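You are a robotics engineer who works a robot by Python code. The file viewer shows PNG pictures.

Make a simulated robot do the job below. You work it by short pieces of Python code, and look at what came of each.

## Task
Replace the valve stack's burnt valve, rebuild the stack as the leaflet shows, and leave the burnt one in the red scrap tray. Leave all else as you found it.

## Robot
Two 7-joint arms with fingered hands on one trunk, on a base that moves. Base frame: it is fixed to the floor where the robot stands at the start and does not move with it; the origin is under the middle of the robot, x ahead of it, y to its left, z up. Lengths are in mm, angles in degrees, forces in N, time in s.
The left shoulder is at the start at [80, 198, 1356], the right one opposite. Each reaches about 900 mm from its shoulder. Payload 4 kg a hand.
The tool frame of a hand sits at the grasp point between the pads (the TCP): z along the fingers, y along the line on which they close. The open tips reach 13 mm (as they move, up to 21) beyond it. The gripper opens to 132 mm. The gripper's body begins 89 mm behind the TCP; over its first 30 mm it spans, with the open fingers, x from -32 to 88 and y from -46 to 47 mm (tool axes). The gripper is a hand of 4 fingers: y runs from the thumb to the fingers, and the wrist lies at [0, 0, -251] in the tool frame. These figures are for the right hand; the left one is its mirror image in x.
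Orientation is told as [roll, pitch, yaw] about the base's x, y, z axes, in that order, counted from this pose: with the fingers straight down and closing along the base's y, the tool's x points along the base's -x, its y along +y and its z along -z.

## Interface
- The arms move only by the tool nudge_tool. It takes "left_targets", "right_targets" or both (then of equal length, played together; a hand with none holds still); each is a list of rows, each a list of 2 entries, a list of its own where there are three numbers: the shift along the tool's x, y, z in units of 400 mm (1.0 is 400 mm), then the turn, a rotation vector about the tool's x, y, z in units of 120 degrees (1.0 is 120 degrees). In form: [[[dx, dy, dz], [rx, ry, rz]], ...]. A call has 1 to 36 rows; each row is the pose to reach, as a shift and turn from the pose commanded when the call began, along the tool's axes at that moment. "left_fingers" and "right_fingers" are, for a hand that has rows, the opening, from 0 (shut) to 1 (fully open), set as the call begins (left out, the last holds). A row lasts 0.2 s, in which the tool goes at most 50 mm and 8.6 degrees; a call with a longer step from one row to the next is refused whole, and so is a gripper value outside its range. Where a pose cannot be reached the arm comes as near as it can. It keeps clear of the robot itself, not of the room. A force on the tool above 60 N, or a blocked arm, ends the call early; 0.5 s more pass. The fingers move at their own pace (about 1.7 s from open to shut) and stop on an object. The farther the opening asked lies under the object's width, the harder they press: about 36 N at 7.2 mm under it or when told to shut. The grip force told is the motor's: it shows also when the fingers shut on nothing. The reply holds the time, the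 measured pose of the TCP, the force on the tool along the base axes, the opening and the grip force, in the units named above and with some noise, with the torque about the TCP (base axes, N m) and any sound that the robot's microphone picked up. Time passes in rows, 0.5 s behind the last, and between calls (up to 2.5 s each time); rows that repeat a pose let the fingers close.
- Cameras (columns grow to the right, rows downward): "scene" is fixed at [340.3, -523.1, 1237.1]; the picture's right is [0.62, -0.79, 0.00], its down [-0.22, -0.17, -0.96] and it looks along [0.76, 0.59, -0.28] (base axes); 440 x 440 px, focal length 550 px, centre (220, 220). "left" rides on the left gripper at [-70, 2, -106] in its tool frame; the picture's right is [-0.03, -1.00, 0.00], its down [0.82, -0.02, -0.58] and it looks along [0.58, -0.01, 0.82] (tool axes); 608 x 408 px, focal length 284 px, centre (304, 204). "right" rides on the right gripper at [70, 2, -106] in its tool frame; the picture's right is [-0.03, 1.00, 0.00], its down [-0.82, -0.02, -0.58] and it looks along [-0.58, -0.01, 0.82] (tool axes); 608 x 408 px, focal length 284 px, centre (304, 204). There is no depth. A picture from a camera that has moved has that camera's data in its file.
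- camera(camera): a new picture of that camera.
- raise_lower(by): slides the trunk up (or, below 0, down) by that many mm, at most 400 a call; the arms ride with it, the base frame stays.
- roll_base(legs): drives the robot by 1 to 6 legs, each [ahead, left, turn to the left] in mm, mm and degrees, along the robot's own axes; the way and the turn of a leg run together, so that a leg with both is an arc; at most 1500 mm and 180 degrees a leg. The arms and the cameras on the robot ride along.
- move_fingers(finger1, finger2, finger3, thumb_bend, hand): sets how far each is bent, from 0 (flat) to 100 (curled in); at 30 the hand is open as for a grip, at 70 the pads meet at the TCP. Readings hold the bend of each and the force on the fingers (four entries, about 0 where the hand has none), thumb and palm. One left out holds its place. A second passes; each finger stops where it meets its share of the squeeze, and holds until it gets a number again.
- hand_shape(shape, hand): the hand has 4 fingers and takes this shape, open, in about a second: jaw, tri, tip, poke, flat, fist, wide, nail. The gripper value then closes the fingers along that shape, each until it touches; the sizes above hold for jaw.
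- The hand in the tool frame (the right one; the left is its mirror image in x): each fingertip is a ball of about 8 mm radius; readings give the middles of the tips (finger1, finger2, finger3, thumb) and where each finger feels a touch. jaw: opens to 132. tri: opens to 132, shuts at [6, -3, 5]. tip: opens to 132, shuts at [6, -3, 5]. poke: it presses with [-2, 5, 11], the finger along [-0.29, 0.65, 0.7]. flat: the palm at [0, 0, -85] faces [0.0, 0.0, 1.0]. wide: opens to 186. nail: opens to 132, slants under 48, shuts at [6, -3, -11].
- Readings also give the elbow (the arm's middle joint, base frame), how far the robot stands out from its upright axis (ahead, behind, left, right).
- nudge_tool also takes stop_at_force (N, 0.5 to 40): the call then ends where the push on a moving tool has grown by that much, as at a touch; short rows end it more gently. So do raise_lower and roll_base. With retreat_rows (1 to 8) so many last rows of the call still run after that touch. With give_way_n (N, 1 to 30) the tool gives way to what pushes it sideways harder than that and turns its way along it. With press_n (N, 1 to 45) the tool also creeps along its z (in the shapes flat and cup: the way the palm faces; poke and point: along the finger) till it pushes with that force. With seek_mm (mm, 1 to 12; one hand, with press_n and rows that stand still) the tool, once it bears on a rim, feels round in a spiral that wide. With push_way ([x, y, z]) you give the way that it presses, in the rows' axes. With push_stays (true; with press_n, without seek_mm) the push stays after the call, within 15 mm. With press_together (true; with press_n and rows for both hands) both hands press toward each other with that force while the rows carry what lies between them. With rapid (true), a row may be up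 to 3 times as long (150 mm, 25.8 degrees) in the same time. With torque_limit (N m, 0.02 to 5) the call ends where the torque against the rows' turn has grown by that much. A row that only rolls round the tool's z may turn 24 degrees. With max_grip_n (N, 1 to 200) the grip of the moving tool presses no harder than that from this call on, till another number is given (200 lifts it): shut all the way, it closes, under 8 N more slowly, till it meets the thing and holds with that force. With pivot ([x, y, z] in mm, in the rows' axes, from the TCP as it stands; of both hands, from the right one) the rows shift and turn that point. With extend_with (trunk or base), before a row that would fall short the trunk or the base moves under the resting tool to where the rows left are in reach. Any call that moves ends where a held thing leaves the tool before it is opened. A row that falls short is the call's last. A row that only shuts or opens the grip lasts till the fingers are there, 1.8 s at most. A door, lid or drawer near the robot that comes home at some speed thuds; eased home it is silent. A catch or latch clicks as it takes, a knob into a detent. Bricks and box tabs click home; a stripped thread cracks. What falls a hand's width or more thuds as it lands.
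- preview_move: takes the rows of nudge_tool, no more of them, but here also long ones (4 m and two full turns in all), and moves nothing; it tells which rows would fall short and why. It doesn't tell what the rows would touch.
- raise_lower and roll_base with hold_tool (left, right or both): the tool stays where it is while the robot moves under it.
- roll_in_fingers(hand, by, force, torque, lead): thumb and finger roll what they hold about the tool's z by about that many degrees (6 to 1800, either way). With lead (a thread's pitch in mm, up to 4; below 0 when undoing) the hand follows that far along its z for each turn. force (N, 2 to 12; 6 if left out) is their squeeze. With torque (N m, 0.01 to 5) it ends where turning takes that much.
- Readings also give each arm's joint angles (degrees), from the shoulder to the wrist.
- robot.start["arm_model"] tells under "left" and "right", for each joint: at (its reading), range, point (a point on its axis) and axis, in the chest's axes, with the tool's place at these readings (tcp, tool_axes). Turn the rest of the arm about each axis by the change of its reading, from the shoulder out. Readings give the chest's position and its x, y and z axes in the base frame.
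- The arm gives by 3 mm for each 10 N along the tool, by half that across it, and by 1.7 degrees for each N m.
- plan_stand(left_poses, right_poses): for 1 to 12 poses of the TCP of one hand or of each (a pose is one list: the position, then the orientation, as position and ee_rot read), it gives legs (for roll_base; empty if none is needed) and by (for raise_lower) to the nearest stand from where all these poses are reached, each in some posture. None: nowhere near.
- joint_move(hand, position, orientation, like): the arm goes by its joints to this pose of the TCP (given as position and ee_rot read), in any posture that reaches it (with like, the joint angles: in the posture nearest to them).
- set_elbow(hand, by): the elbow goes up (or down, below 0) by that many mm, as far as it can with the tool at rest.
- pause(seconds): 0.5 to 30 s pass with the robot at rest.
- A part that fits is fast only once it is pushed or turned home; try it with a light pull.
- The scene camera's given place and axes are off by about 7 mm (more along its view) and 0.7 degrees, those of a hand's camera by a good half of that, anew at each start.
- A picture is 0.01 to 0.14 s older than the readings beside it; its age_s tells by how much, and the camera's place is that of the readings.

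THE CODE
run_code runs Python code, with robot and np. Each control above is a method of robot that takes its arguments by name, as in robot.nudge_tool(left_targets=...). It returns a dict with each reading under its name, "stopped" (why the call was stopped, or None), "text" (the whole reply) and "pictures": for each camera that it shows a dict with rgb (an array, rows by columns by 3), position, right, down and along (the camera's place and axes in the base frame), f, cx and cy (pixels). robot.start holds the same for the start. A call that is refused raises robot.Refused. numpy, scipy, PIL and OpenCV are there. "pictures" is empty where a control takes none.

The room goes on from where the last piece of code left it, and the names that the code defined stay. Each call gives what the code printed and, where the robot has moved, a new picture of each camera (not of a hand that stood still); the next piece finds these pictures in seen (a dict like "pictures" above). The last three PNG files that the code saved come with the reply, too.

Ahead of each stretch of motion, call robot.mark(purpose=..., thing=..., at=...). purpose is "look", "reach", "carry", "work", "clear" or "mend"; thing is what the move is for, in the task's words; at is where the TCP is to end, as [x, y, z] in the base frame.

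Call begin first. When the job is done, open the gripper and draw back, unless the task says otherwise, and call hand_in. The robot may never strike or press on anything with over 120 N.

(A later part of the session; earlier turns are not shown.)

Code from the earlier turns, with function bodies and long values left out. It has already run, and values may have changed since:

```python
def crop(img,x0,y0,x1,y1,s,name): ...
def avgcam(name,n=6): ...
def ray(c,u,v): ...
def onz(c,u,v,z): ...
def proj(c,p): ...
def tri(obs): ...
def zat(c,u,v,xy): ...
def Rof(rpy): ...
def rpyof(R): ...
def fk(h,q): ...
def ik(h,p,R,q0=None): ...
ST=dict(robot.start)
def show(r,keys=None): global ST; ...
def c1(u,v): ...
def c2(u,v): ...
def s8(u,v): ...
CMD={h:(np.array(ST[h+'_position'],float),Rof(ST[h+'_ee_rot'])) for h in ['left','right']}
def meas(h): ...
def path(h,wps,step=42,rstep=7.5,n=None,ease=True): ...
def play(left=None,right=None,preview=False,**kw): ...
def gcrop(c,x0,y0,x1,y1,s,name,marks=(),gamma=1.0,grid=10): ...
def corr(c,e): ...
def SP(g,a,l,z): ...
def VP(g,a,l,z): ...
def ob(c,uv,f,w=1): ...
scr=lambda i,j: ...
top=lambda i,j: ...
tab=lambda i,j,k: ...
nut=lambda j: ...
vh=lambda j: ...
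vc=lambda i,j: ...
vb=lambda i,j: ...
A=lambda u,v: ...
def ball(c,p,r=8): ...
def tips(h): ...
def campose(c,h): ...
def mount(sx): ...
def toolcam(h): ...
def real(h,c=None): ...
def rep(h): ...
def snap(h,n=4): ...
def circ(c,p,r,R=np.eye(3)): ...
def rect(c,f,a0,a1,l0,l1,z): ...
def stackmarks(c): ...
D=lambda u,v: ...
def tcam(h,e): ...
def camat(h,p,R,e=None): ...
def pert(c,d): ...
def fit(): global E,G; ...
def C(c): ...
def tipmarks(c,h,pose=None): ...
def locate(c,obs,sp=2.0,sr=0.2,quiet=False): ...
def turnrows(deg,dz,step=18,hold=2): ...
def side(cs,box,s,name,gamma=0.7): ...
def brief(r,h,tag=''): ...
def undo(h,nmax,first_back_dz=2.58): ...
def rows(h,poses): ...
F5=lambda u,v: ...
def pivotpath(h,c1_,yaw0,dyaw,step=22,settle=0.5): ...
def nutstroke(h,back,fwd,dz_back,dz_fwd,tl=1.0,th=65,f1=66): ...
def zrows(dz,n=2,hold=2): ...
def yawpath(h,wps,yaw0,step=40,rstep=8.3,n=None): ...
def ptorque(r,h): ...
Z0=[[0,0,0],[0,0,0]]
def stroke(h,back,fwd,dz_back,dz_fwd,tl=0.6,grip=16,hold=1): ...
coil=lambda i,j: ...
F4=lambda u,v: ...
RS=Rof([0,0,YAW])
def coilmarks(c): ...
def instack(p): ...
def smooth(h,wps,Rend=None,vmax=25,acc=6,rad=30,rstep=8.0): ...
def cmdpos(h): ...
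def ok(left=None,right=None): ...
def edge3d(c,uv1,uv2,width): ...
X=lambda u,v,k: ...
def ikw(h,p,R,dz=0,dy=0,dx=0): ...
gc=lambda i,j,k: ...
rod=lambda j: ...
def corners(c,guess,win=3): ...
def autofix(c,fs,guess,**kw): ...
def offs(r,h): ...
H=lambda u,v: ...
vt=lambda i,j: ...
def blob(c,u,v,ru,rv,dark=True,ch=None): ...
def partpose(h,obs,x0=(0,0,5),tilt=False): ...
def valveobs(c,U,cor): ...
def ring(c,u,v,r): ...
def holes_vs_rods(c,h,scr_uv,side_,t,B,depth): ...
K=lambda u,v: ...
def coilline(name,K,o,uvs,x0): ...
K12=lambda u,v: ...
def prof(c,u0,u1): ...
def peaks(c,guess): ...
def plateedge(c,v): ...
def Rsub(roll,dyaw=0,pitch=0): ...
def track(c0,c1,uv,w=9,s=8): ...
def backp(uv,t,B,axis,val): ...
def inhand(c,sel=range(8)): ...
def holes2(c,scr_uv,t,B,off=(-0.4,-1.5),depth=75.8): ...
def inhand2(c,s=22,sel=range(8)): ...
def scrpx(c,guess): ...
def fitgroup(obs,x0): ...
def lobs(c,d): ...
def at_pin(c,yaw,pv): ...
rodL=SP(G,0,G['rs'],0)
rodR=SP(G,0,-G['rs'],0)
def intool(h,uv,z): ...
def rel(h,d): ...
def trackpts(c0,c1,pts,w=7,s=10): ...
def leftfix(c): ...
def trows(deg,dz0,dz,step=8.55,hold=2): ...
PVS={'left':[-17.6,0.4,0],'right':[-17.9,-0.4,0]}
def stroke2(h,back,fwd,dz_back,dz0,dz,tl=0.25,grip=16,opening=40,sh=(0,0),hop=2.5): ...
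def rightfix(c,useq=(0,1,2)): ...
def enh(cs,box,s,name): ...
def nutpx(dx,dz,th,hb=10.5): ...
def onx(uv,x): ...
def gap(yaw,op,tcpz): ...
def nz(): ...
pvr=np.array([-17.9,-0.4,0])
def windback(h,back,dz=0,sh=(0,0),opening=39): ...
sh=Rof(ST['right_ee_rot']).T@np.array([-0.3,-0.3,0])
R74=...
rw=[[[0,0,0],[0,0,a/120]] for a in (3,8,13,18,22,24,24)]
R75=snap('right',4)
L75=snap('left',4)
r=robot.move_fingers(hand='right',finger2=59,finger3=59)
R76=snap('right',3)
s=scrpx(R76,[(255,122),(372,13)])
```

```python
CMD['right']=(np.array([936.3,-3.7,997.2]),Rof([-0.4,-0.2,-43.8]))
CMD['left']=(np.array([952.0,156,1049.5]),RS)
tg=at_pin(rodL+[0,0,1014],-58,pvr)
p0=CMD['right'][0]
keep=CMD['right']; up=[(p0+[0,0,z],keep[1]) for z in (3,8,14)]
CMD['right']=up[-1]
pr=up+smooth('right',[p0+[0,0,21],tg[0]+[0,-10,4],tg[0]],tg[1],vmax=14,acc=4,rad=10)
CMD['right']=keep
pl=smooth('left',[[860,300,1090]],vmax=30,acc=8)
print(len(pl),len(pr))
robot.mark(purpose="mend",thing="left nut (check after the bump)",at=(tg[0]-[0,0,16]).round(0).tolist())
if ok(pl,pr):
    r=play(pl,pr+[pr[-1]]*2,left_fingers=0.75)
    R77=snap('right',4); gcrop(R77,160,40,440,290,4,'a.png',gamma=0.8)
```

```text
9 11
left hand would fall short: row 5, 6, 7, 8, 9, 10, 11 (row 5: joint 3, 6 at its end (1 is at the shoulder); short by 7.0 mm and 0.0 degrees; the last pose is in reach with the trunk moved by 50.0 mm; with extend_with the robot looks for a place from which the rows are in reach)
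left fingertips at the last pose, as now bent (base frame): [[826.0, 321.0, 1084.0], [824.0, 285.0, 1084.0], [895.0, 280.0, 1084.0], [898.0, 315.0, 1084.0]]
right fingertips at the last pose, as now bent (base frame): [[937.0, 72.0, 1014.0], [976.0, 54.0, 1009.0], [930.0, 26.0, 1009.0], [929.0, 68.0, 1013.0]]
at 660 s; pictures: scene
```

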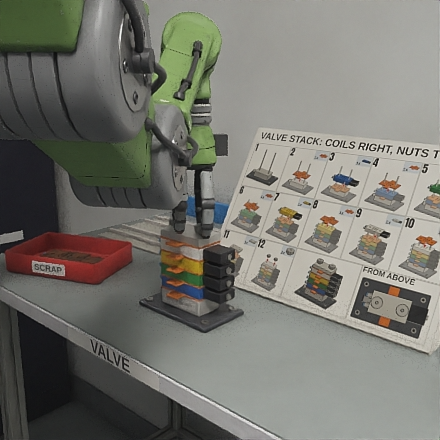

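```python
for e in ([910,320,1050],[930,320,1040],[950,310,1040]):
    pl=smooth('left',[e],vmax=30,acc=8)
    if ok(pl,pr):
        print(e)
        r=play(pl,pr+[pr[-1]]*2,left_fingers=0.75)
        R77=snap('right',4); gcrop(R77,160,40,440,290,4,'a.png',gamma=0.8); break
```

```text
[910, 320, 1050]
stopped: None
left [911.5, 320.0, 1048.4] [-0.1, 0.3, 85.4] F [0.2, 0.2, -0.2] T [0.0, -0.03, 0.0] w 97.3 grip 0.1 [0.0, 0.0, 0.0, 0.0, 0.0, 0.0]
right [943.3, 55.5, 1014.2] [0.0, 0.1, -58.0] F [0.4, -0.3, -0.7] T [0.01, -0.01, 0.02] w 0.0 grip 0.0 [0.1, 0.1, 0.0, 0.0, 0.1, 0.0]
t: 662.8 | left joints allow a turn about the tool's z of: [80.0, -270.0] | right joints allow a turn about the tool's z of: [50.0, -310.0] | stops so far: 1, the hardest at 63 N
left err [ 1.5  0.  -1.6]
right err [0.3 0.1 0.2]
at 663 s; pictures: scene, right, left, a.png
```

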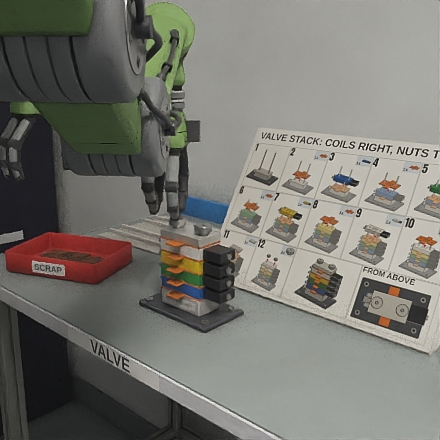

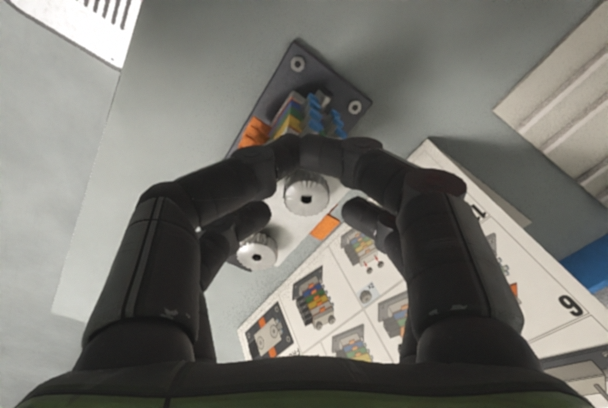

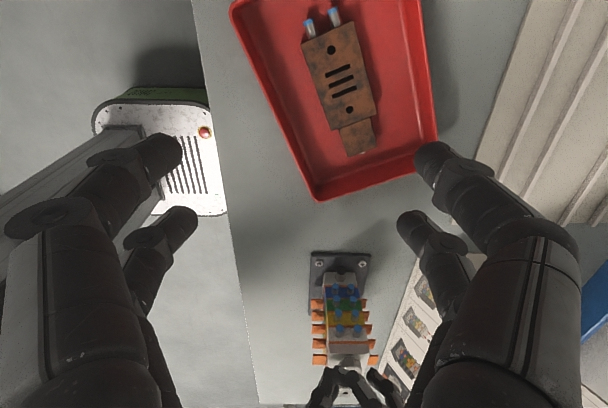

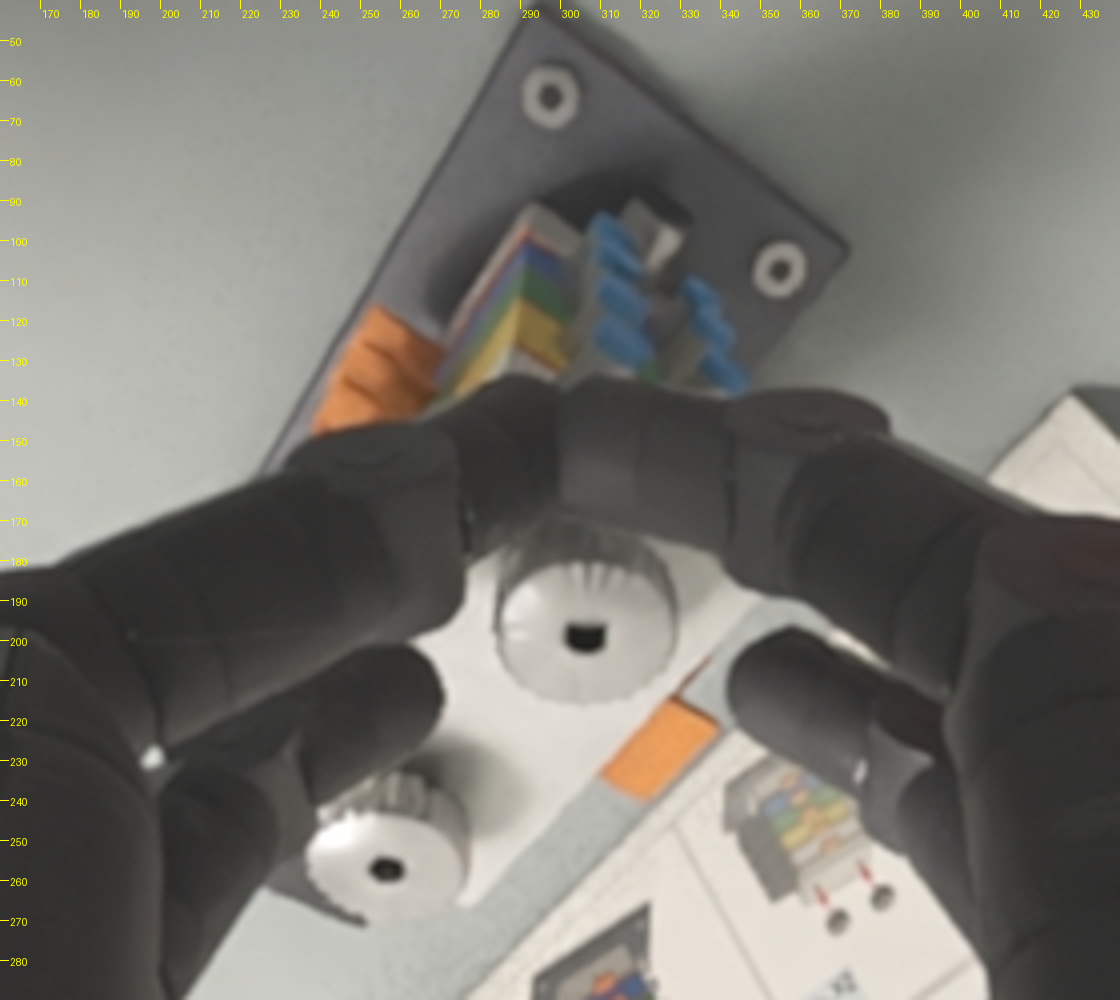

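```python
R77['d']=np.zeros(6)
s=scrpx(R77,[(297.5,64),(355,107.3)])
p,R=locate(R77,[(s[0],SP(G,-32,62,G['zs'])),(s[1],SP(G,32,62,G['zs'])),((306.3,198.6),rodL+[0,0,996.7]),((256.7,257.2),rodR+[0,0,996.7])],sp=3,sr=0.2)
n_=intool('right',(306.3,198.6),p[2]-996.7); print(n_, R.T@(rodL+[0,0,996.7]-p))
d=n_-[-17.8,0.5,1.0]; print(d)
pr=smooth('right',[rel('right',d)],vmax=4,acc=2)
r=play(right=pr+[pr[-1]],right_fingers=42/132,stop_at_force=4); print(r.get('right_touch'),r['right_fingertips'])
R78=snap('right',4); gcrop(R78,230,160,380,290,6,'a.png',gamma=0.8)
```

```text
[[297.75  64.18]
 [355.05 107.66]]
locate right [ 942.4   54.1 1014.5] [ -0.07   0.06 -57.91] d [-0.22 -0.07  1.06  0.12  0.04  0.1 ] res [-0.  -0.   0.1 -0.3 -0.3  0.2  0.3 -0. ]
[-17.0137865    0.88162172  17.8369602 ] [-17.13251481   0.72074546  17.81699237]
[ 0.7862135   0.38162172 16.8369602 ]
stopped: None
right [945.1, 57.3, 996.5] [0.0, 0.1, -58.0] F [0.4, 0.2, -0.6] T [0.0, 0.02, -0.02] w 41.9 grip 0.1 [0.1, 0.0, 0.0, 0.0, 0.1, 0.0]
t: 664.4 | right joints allow a turn about the tool's z of: [50.0, -310.0] | stops so far: 1, the hardest at 63 N
right err [ 2.2  1.  -0.7]
None [[17.3, 28.8, 5.0], [-17.7, 28.6, 4.9], [-18.1, -29.2, 5.4], [17.6, -28.8, 5.8]]
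at 664 s; pictures: scene, right, a.png
```

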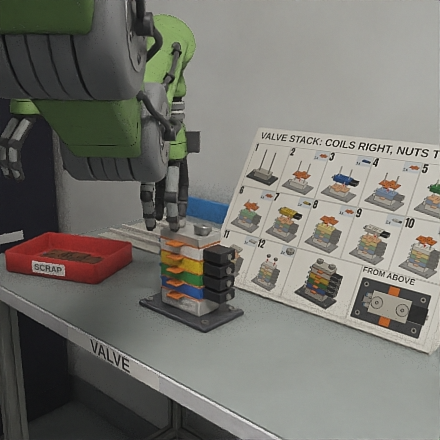

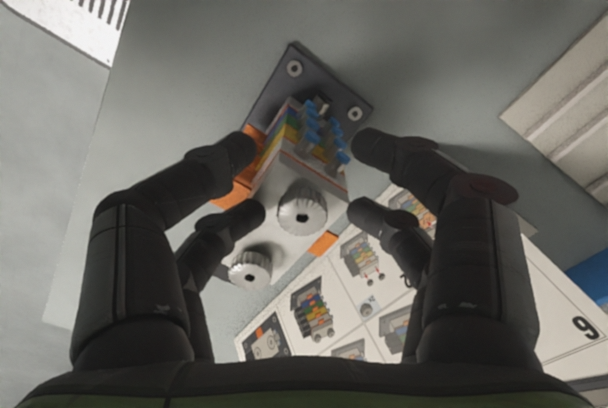

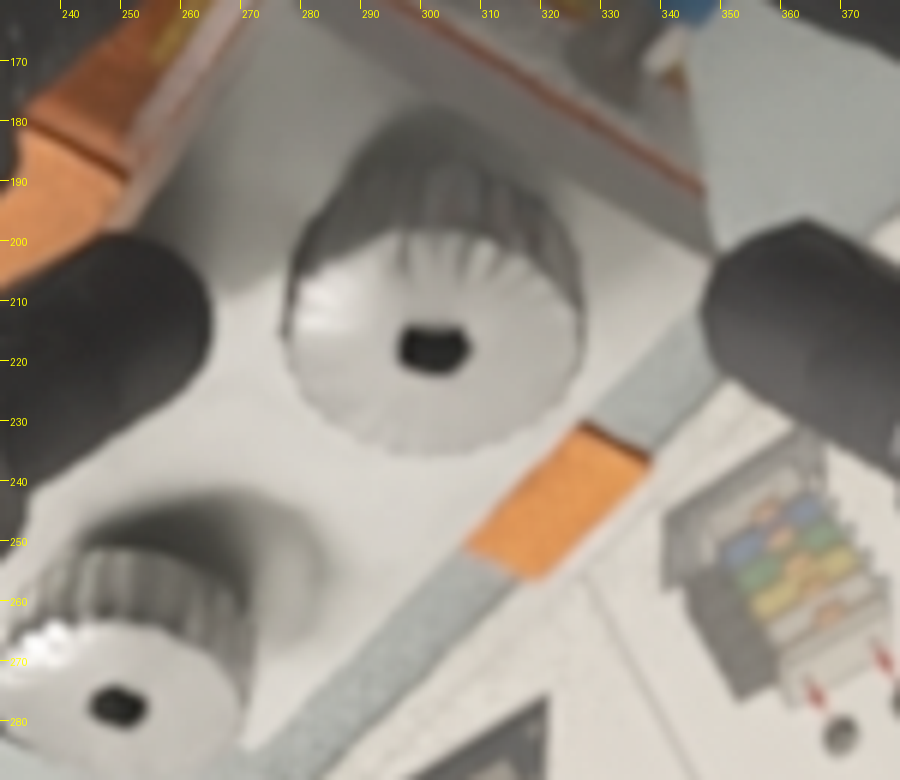

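```python
r=robot.nudge_tool(right_targets=[[[0.2/400,-1.6/400,0],[0,0,0]]]*3,right_fingers=0.05,max_grip_n=28); brief(r,'right','grip'); print(r['right_finger forces'])
R79=snap('right',3)
rw=[[[0,0,0],[0,0,a/120]] for a in (2,5,8,11,14,17,20,23,26,26)]
r=robot.nudge_tool(right_targets=rw,pivot=PVS['right'],torque_limit=0.27); brief(r,'right','check'); print(round(ptorque(r,'right'),3),r.get('right_touch'),r['right_finger forces'])
R80=snap('right',3); side([R79,R80],(270,175,340,245),9,'a.png',gamma=0.9)
```

```text
grip t 665.6 None [942.8, 55.9, 995.9] [-0.1, 0.1, -58.0] F [-0.07, -0.04, 2.08] Tz -0.06 ff 0.1 0.1 tips [18.1, 3.8, 0.6] [18.0, -5.7, 2.1] j7 121.5
[0.1, 20.1, 19.0, 0.0, 0.1, 0.0]
check t 670.3 None [950.8, 59.4, 997.1] [-0.1, 0.3, -83.5] F [0.5, 2.4, -2.4] Tz 0.24 ff 0.0 0.0 tips [18.1, 3.8, 0.6] [18.0, -4.2, 2.1] j7 148.6
0.226 [None, [-18.5, 13.7, 5.3], [-18.0, -11.9, 5.2], None] [0.0, 27.3, 26.3, 0.0, 0.0, 0.0]
at 671 s; pictures: scene, right, a.png
```

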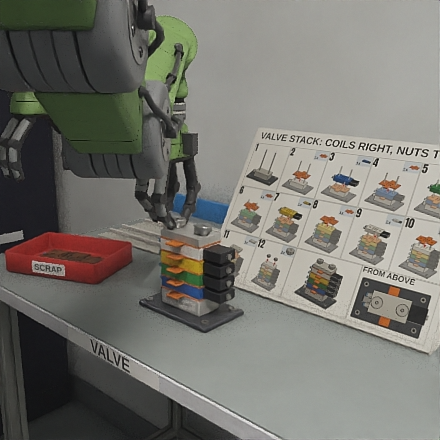

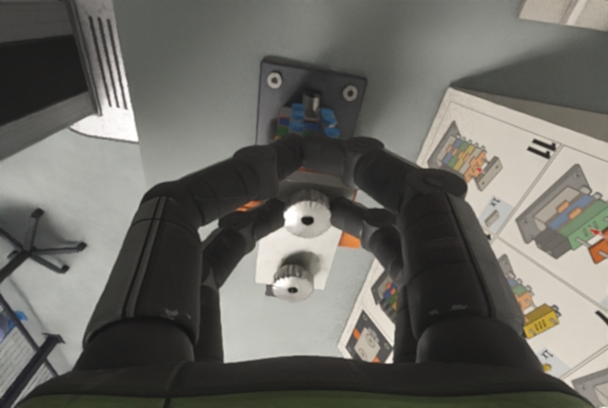

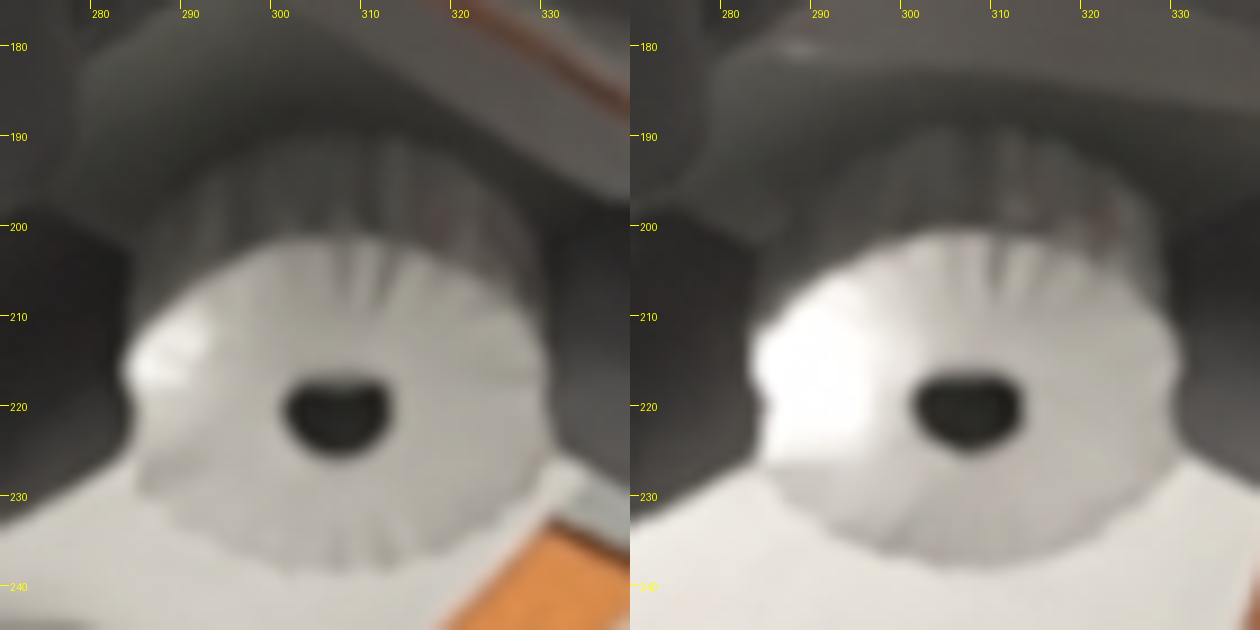

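```python
print([k for k in ST if 'sound' in k.lower() or 'hear' in k.lower()], r['text'][-160:])
CMD['right']=meas('right'); p0,R0=CMD['right']; keep=CMD['right']
up=[(p0,R0)]+[(p0+[0,0,z],R0) for z in (4,12)]
CMD['right']=up[-1]
for e in ([880,-170,1060],[900,-190,1055],[920,-200,1050]):
    CMD['right']=up[-1]
    pr=up+smooth('right',[p0+[0,0,55],e],Rof([0,0,-20]),vmax=32,acc=8,rad=35)
    CMD['right']=keep
    if ok(right=pr):
        robot.mark(purpose="clear",thing="valve stack",at=e)
        r=play(right=pr,right_fingers=0.7); print(e,r.get('right_touch')); break
SF=snap('scene',8); gcrop(SF,135,200,265,340,7,'c.png',gamma=0.8,grid=0)
LF=snap('left',6); gcrop(LF,210,0,450,400,2.8,'b.png',gamma=0.85,grid=0)
RF=snap('right',6); gcrop(RF,0,0,608,408,2,'a.png',gamma=0.85,grid=0)
```

```text
[] t position: [425.9, -53.4, 1378.2]
chest axes: [[0.9973, -0.0737, -0.0029], [0.0737, 0.9973, -0.0022], [0.003, 0.002, 1.0]]
stops so far: 1, the hardest at 63 N
stopped: None
right [874.4, -168.9, 1062.0] [0.2, -0.2, -20.9] F [0.3, 0.0, 0.2] T [0.0, 0.02, 0.0] w 91.7 grip 0.0 [0.1, 0.1, 0.1, 0.0, 0.1, 0.1]
t: 677.8 | right joints allow a turn about the tool's z of: [120.0, -220.0] | stops so far: 1, the hardest at 63 N
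right err [-5.6  1.1  2. ]
[880, -170, 1060] None
at 678 s; pictures: scene, right, c.png, b.png, a.png
```

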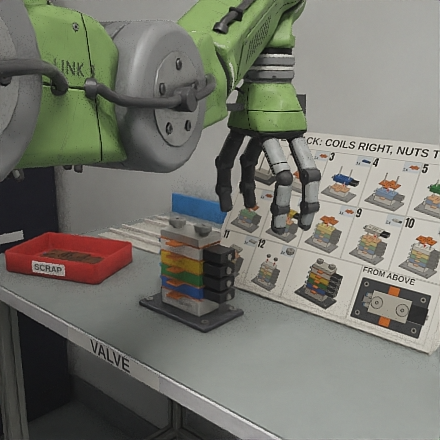

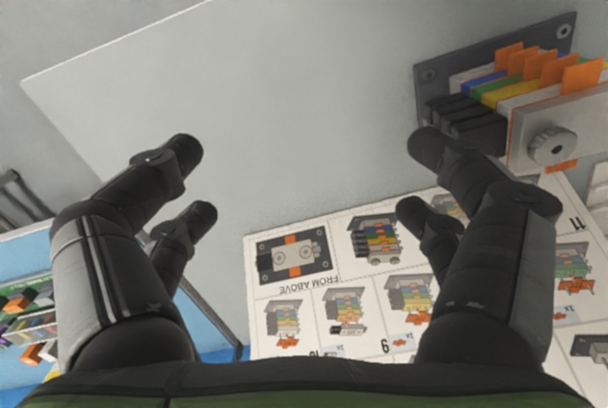

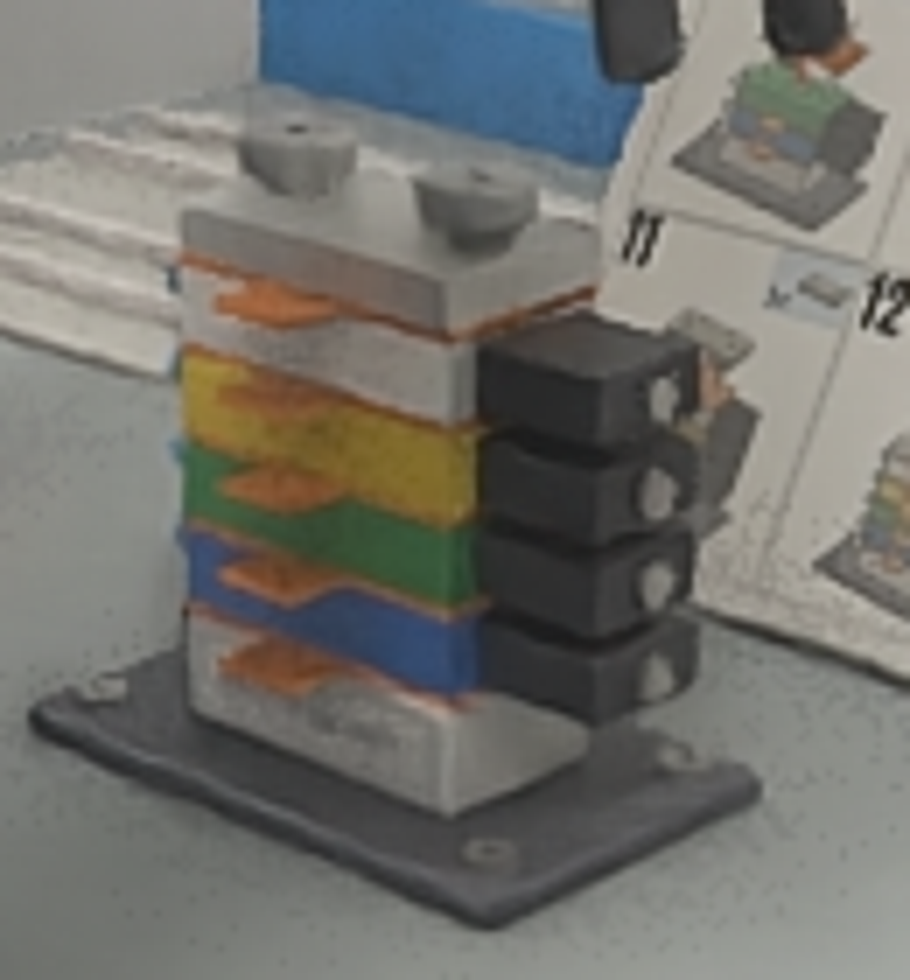

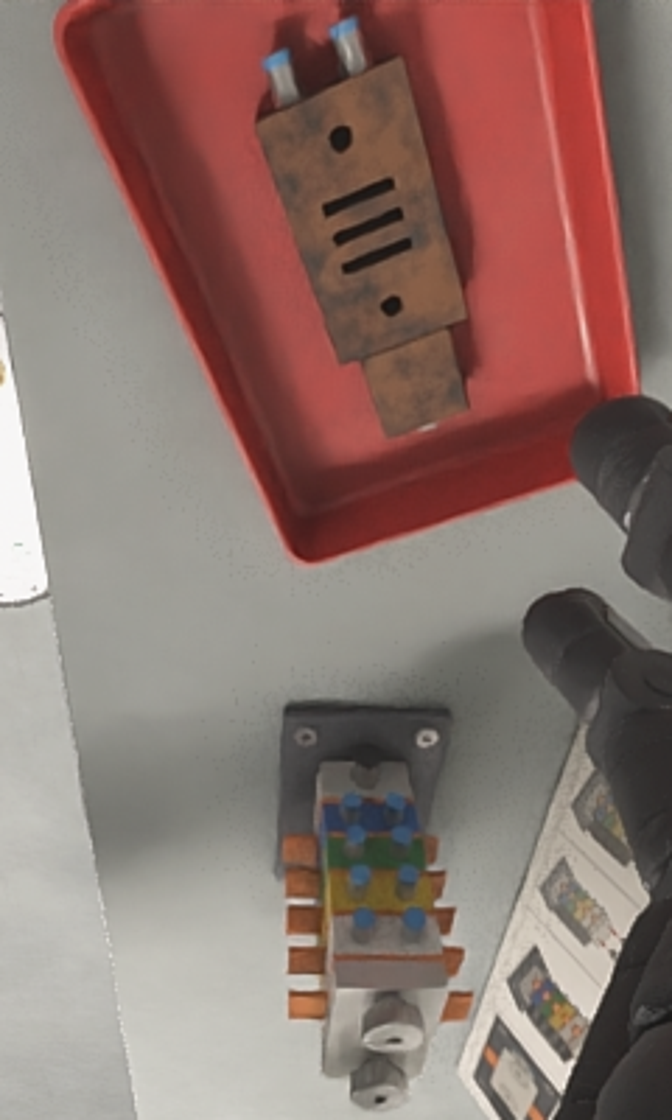

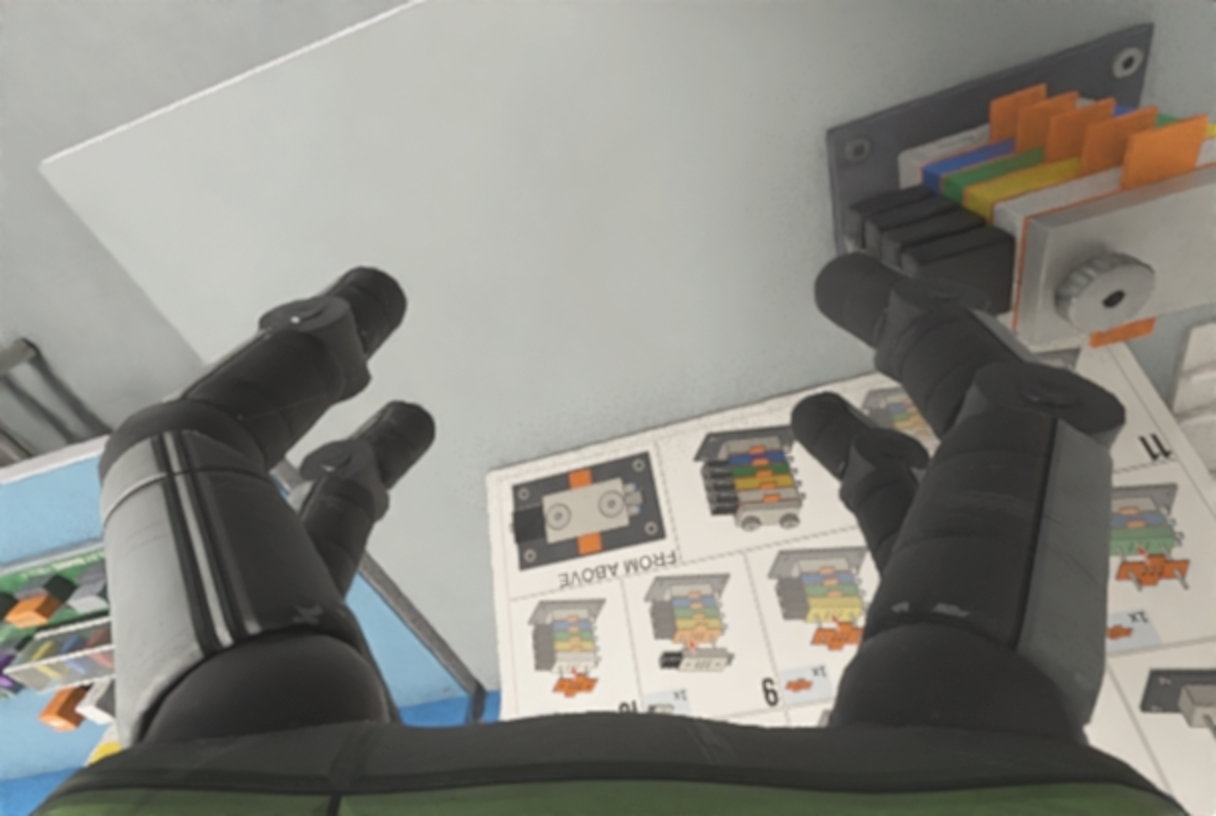

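```python
s0=dict(robot.start['pictures']['scene'])
SF=snap('scene',8)
side([s0,SF],(135,200,255,340),6,'a.png',gamma=0.8)
side([s0,SF],(0,120,440,400),1.7,'b.png',gamma=0.9)
LF=snap('left',6); LF['d']=np.zeros(6)
gcrop(LF,300,245,390,400,7,'c.png',gamma=0.85)
```

```text
at 678 s; pictures: a.png, b.png, c.png
```

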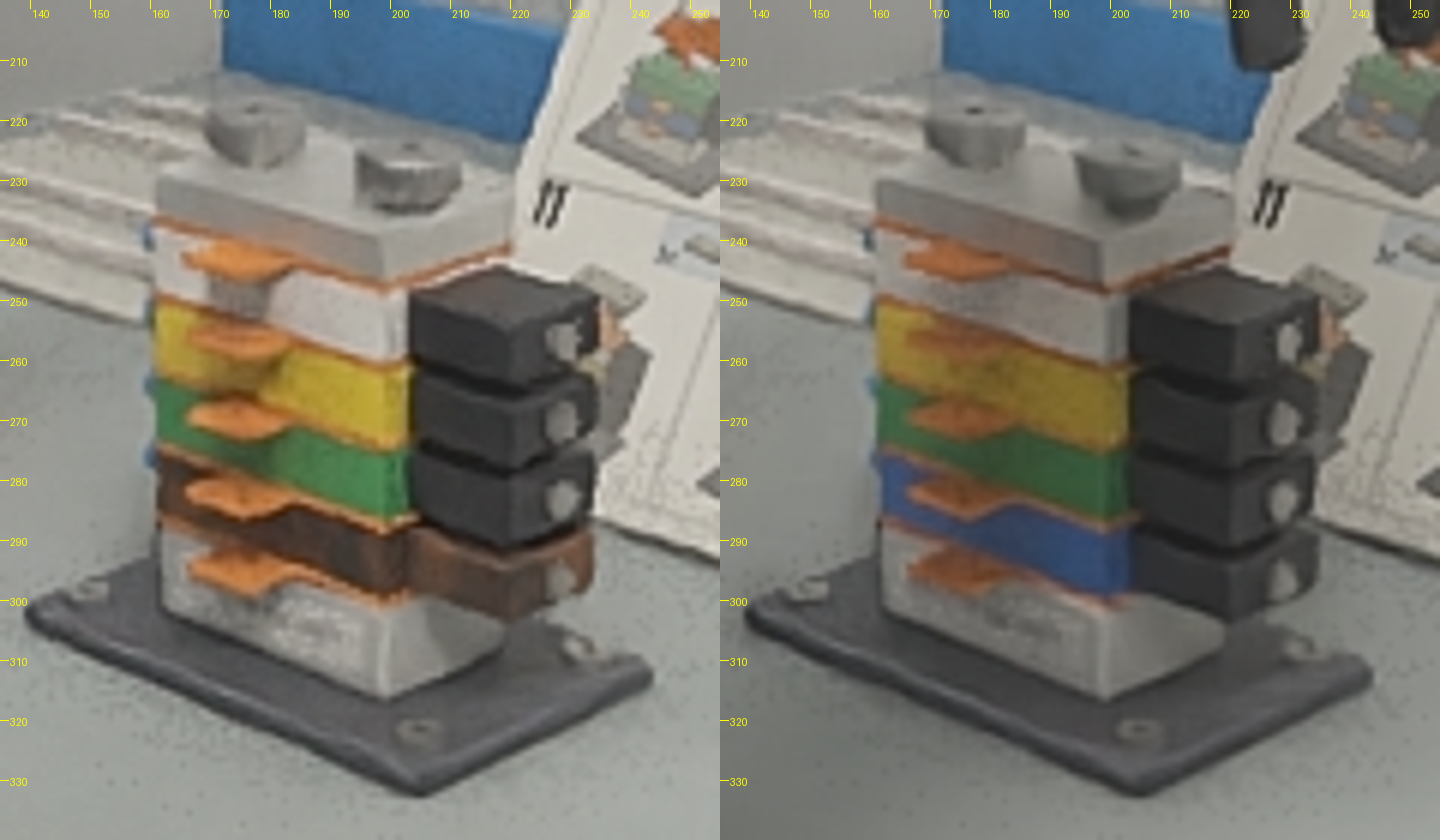

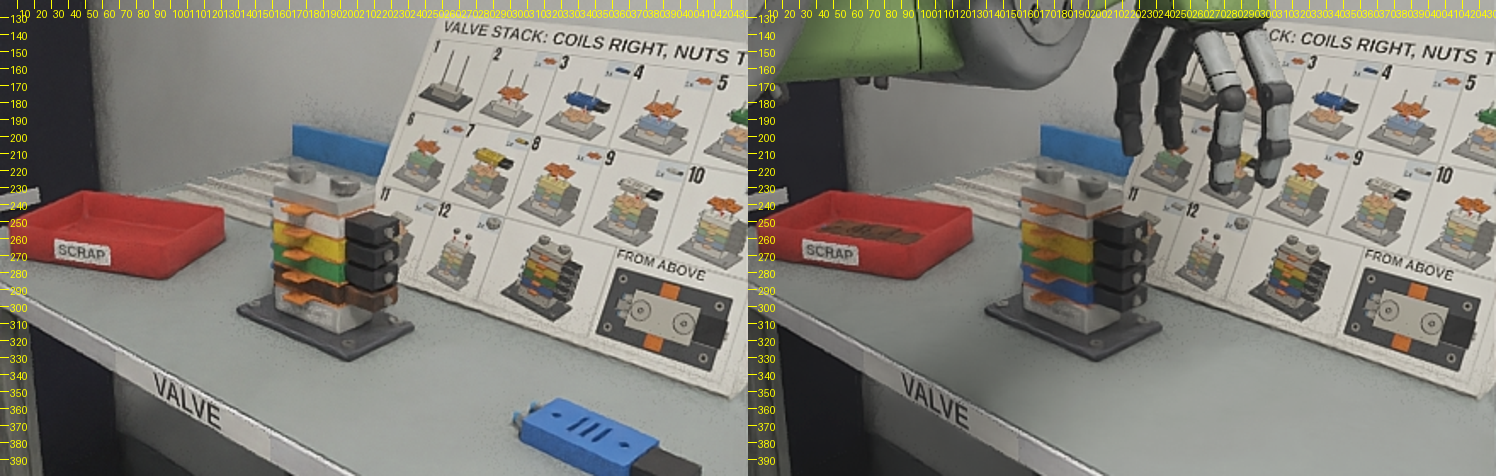

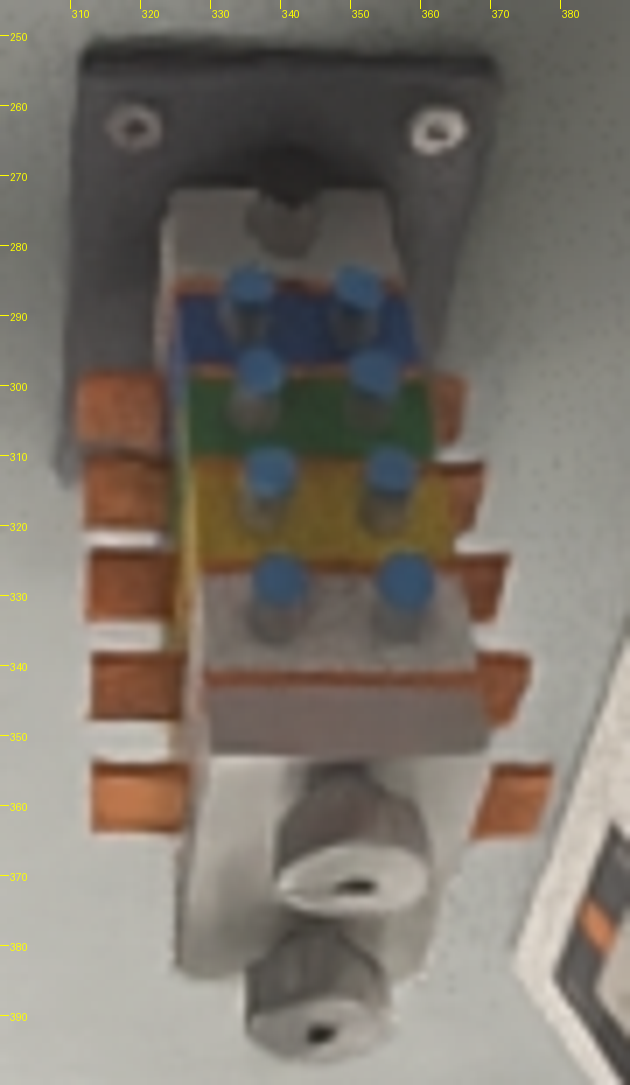

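Request:
hand_in()

```text
Handed in.
```

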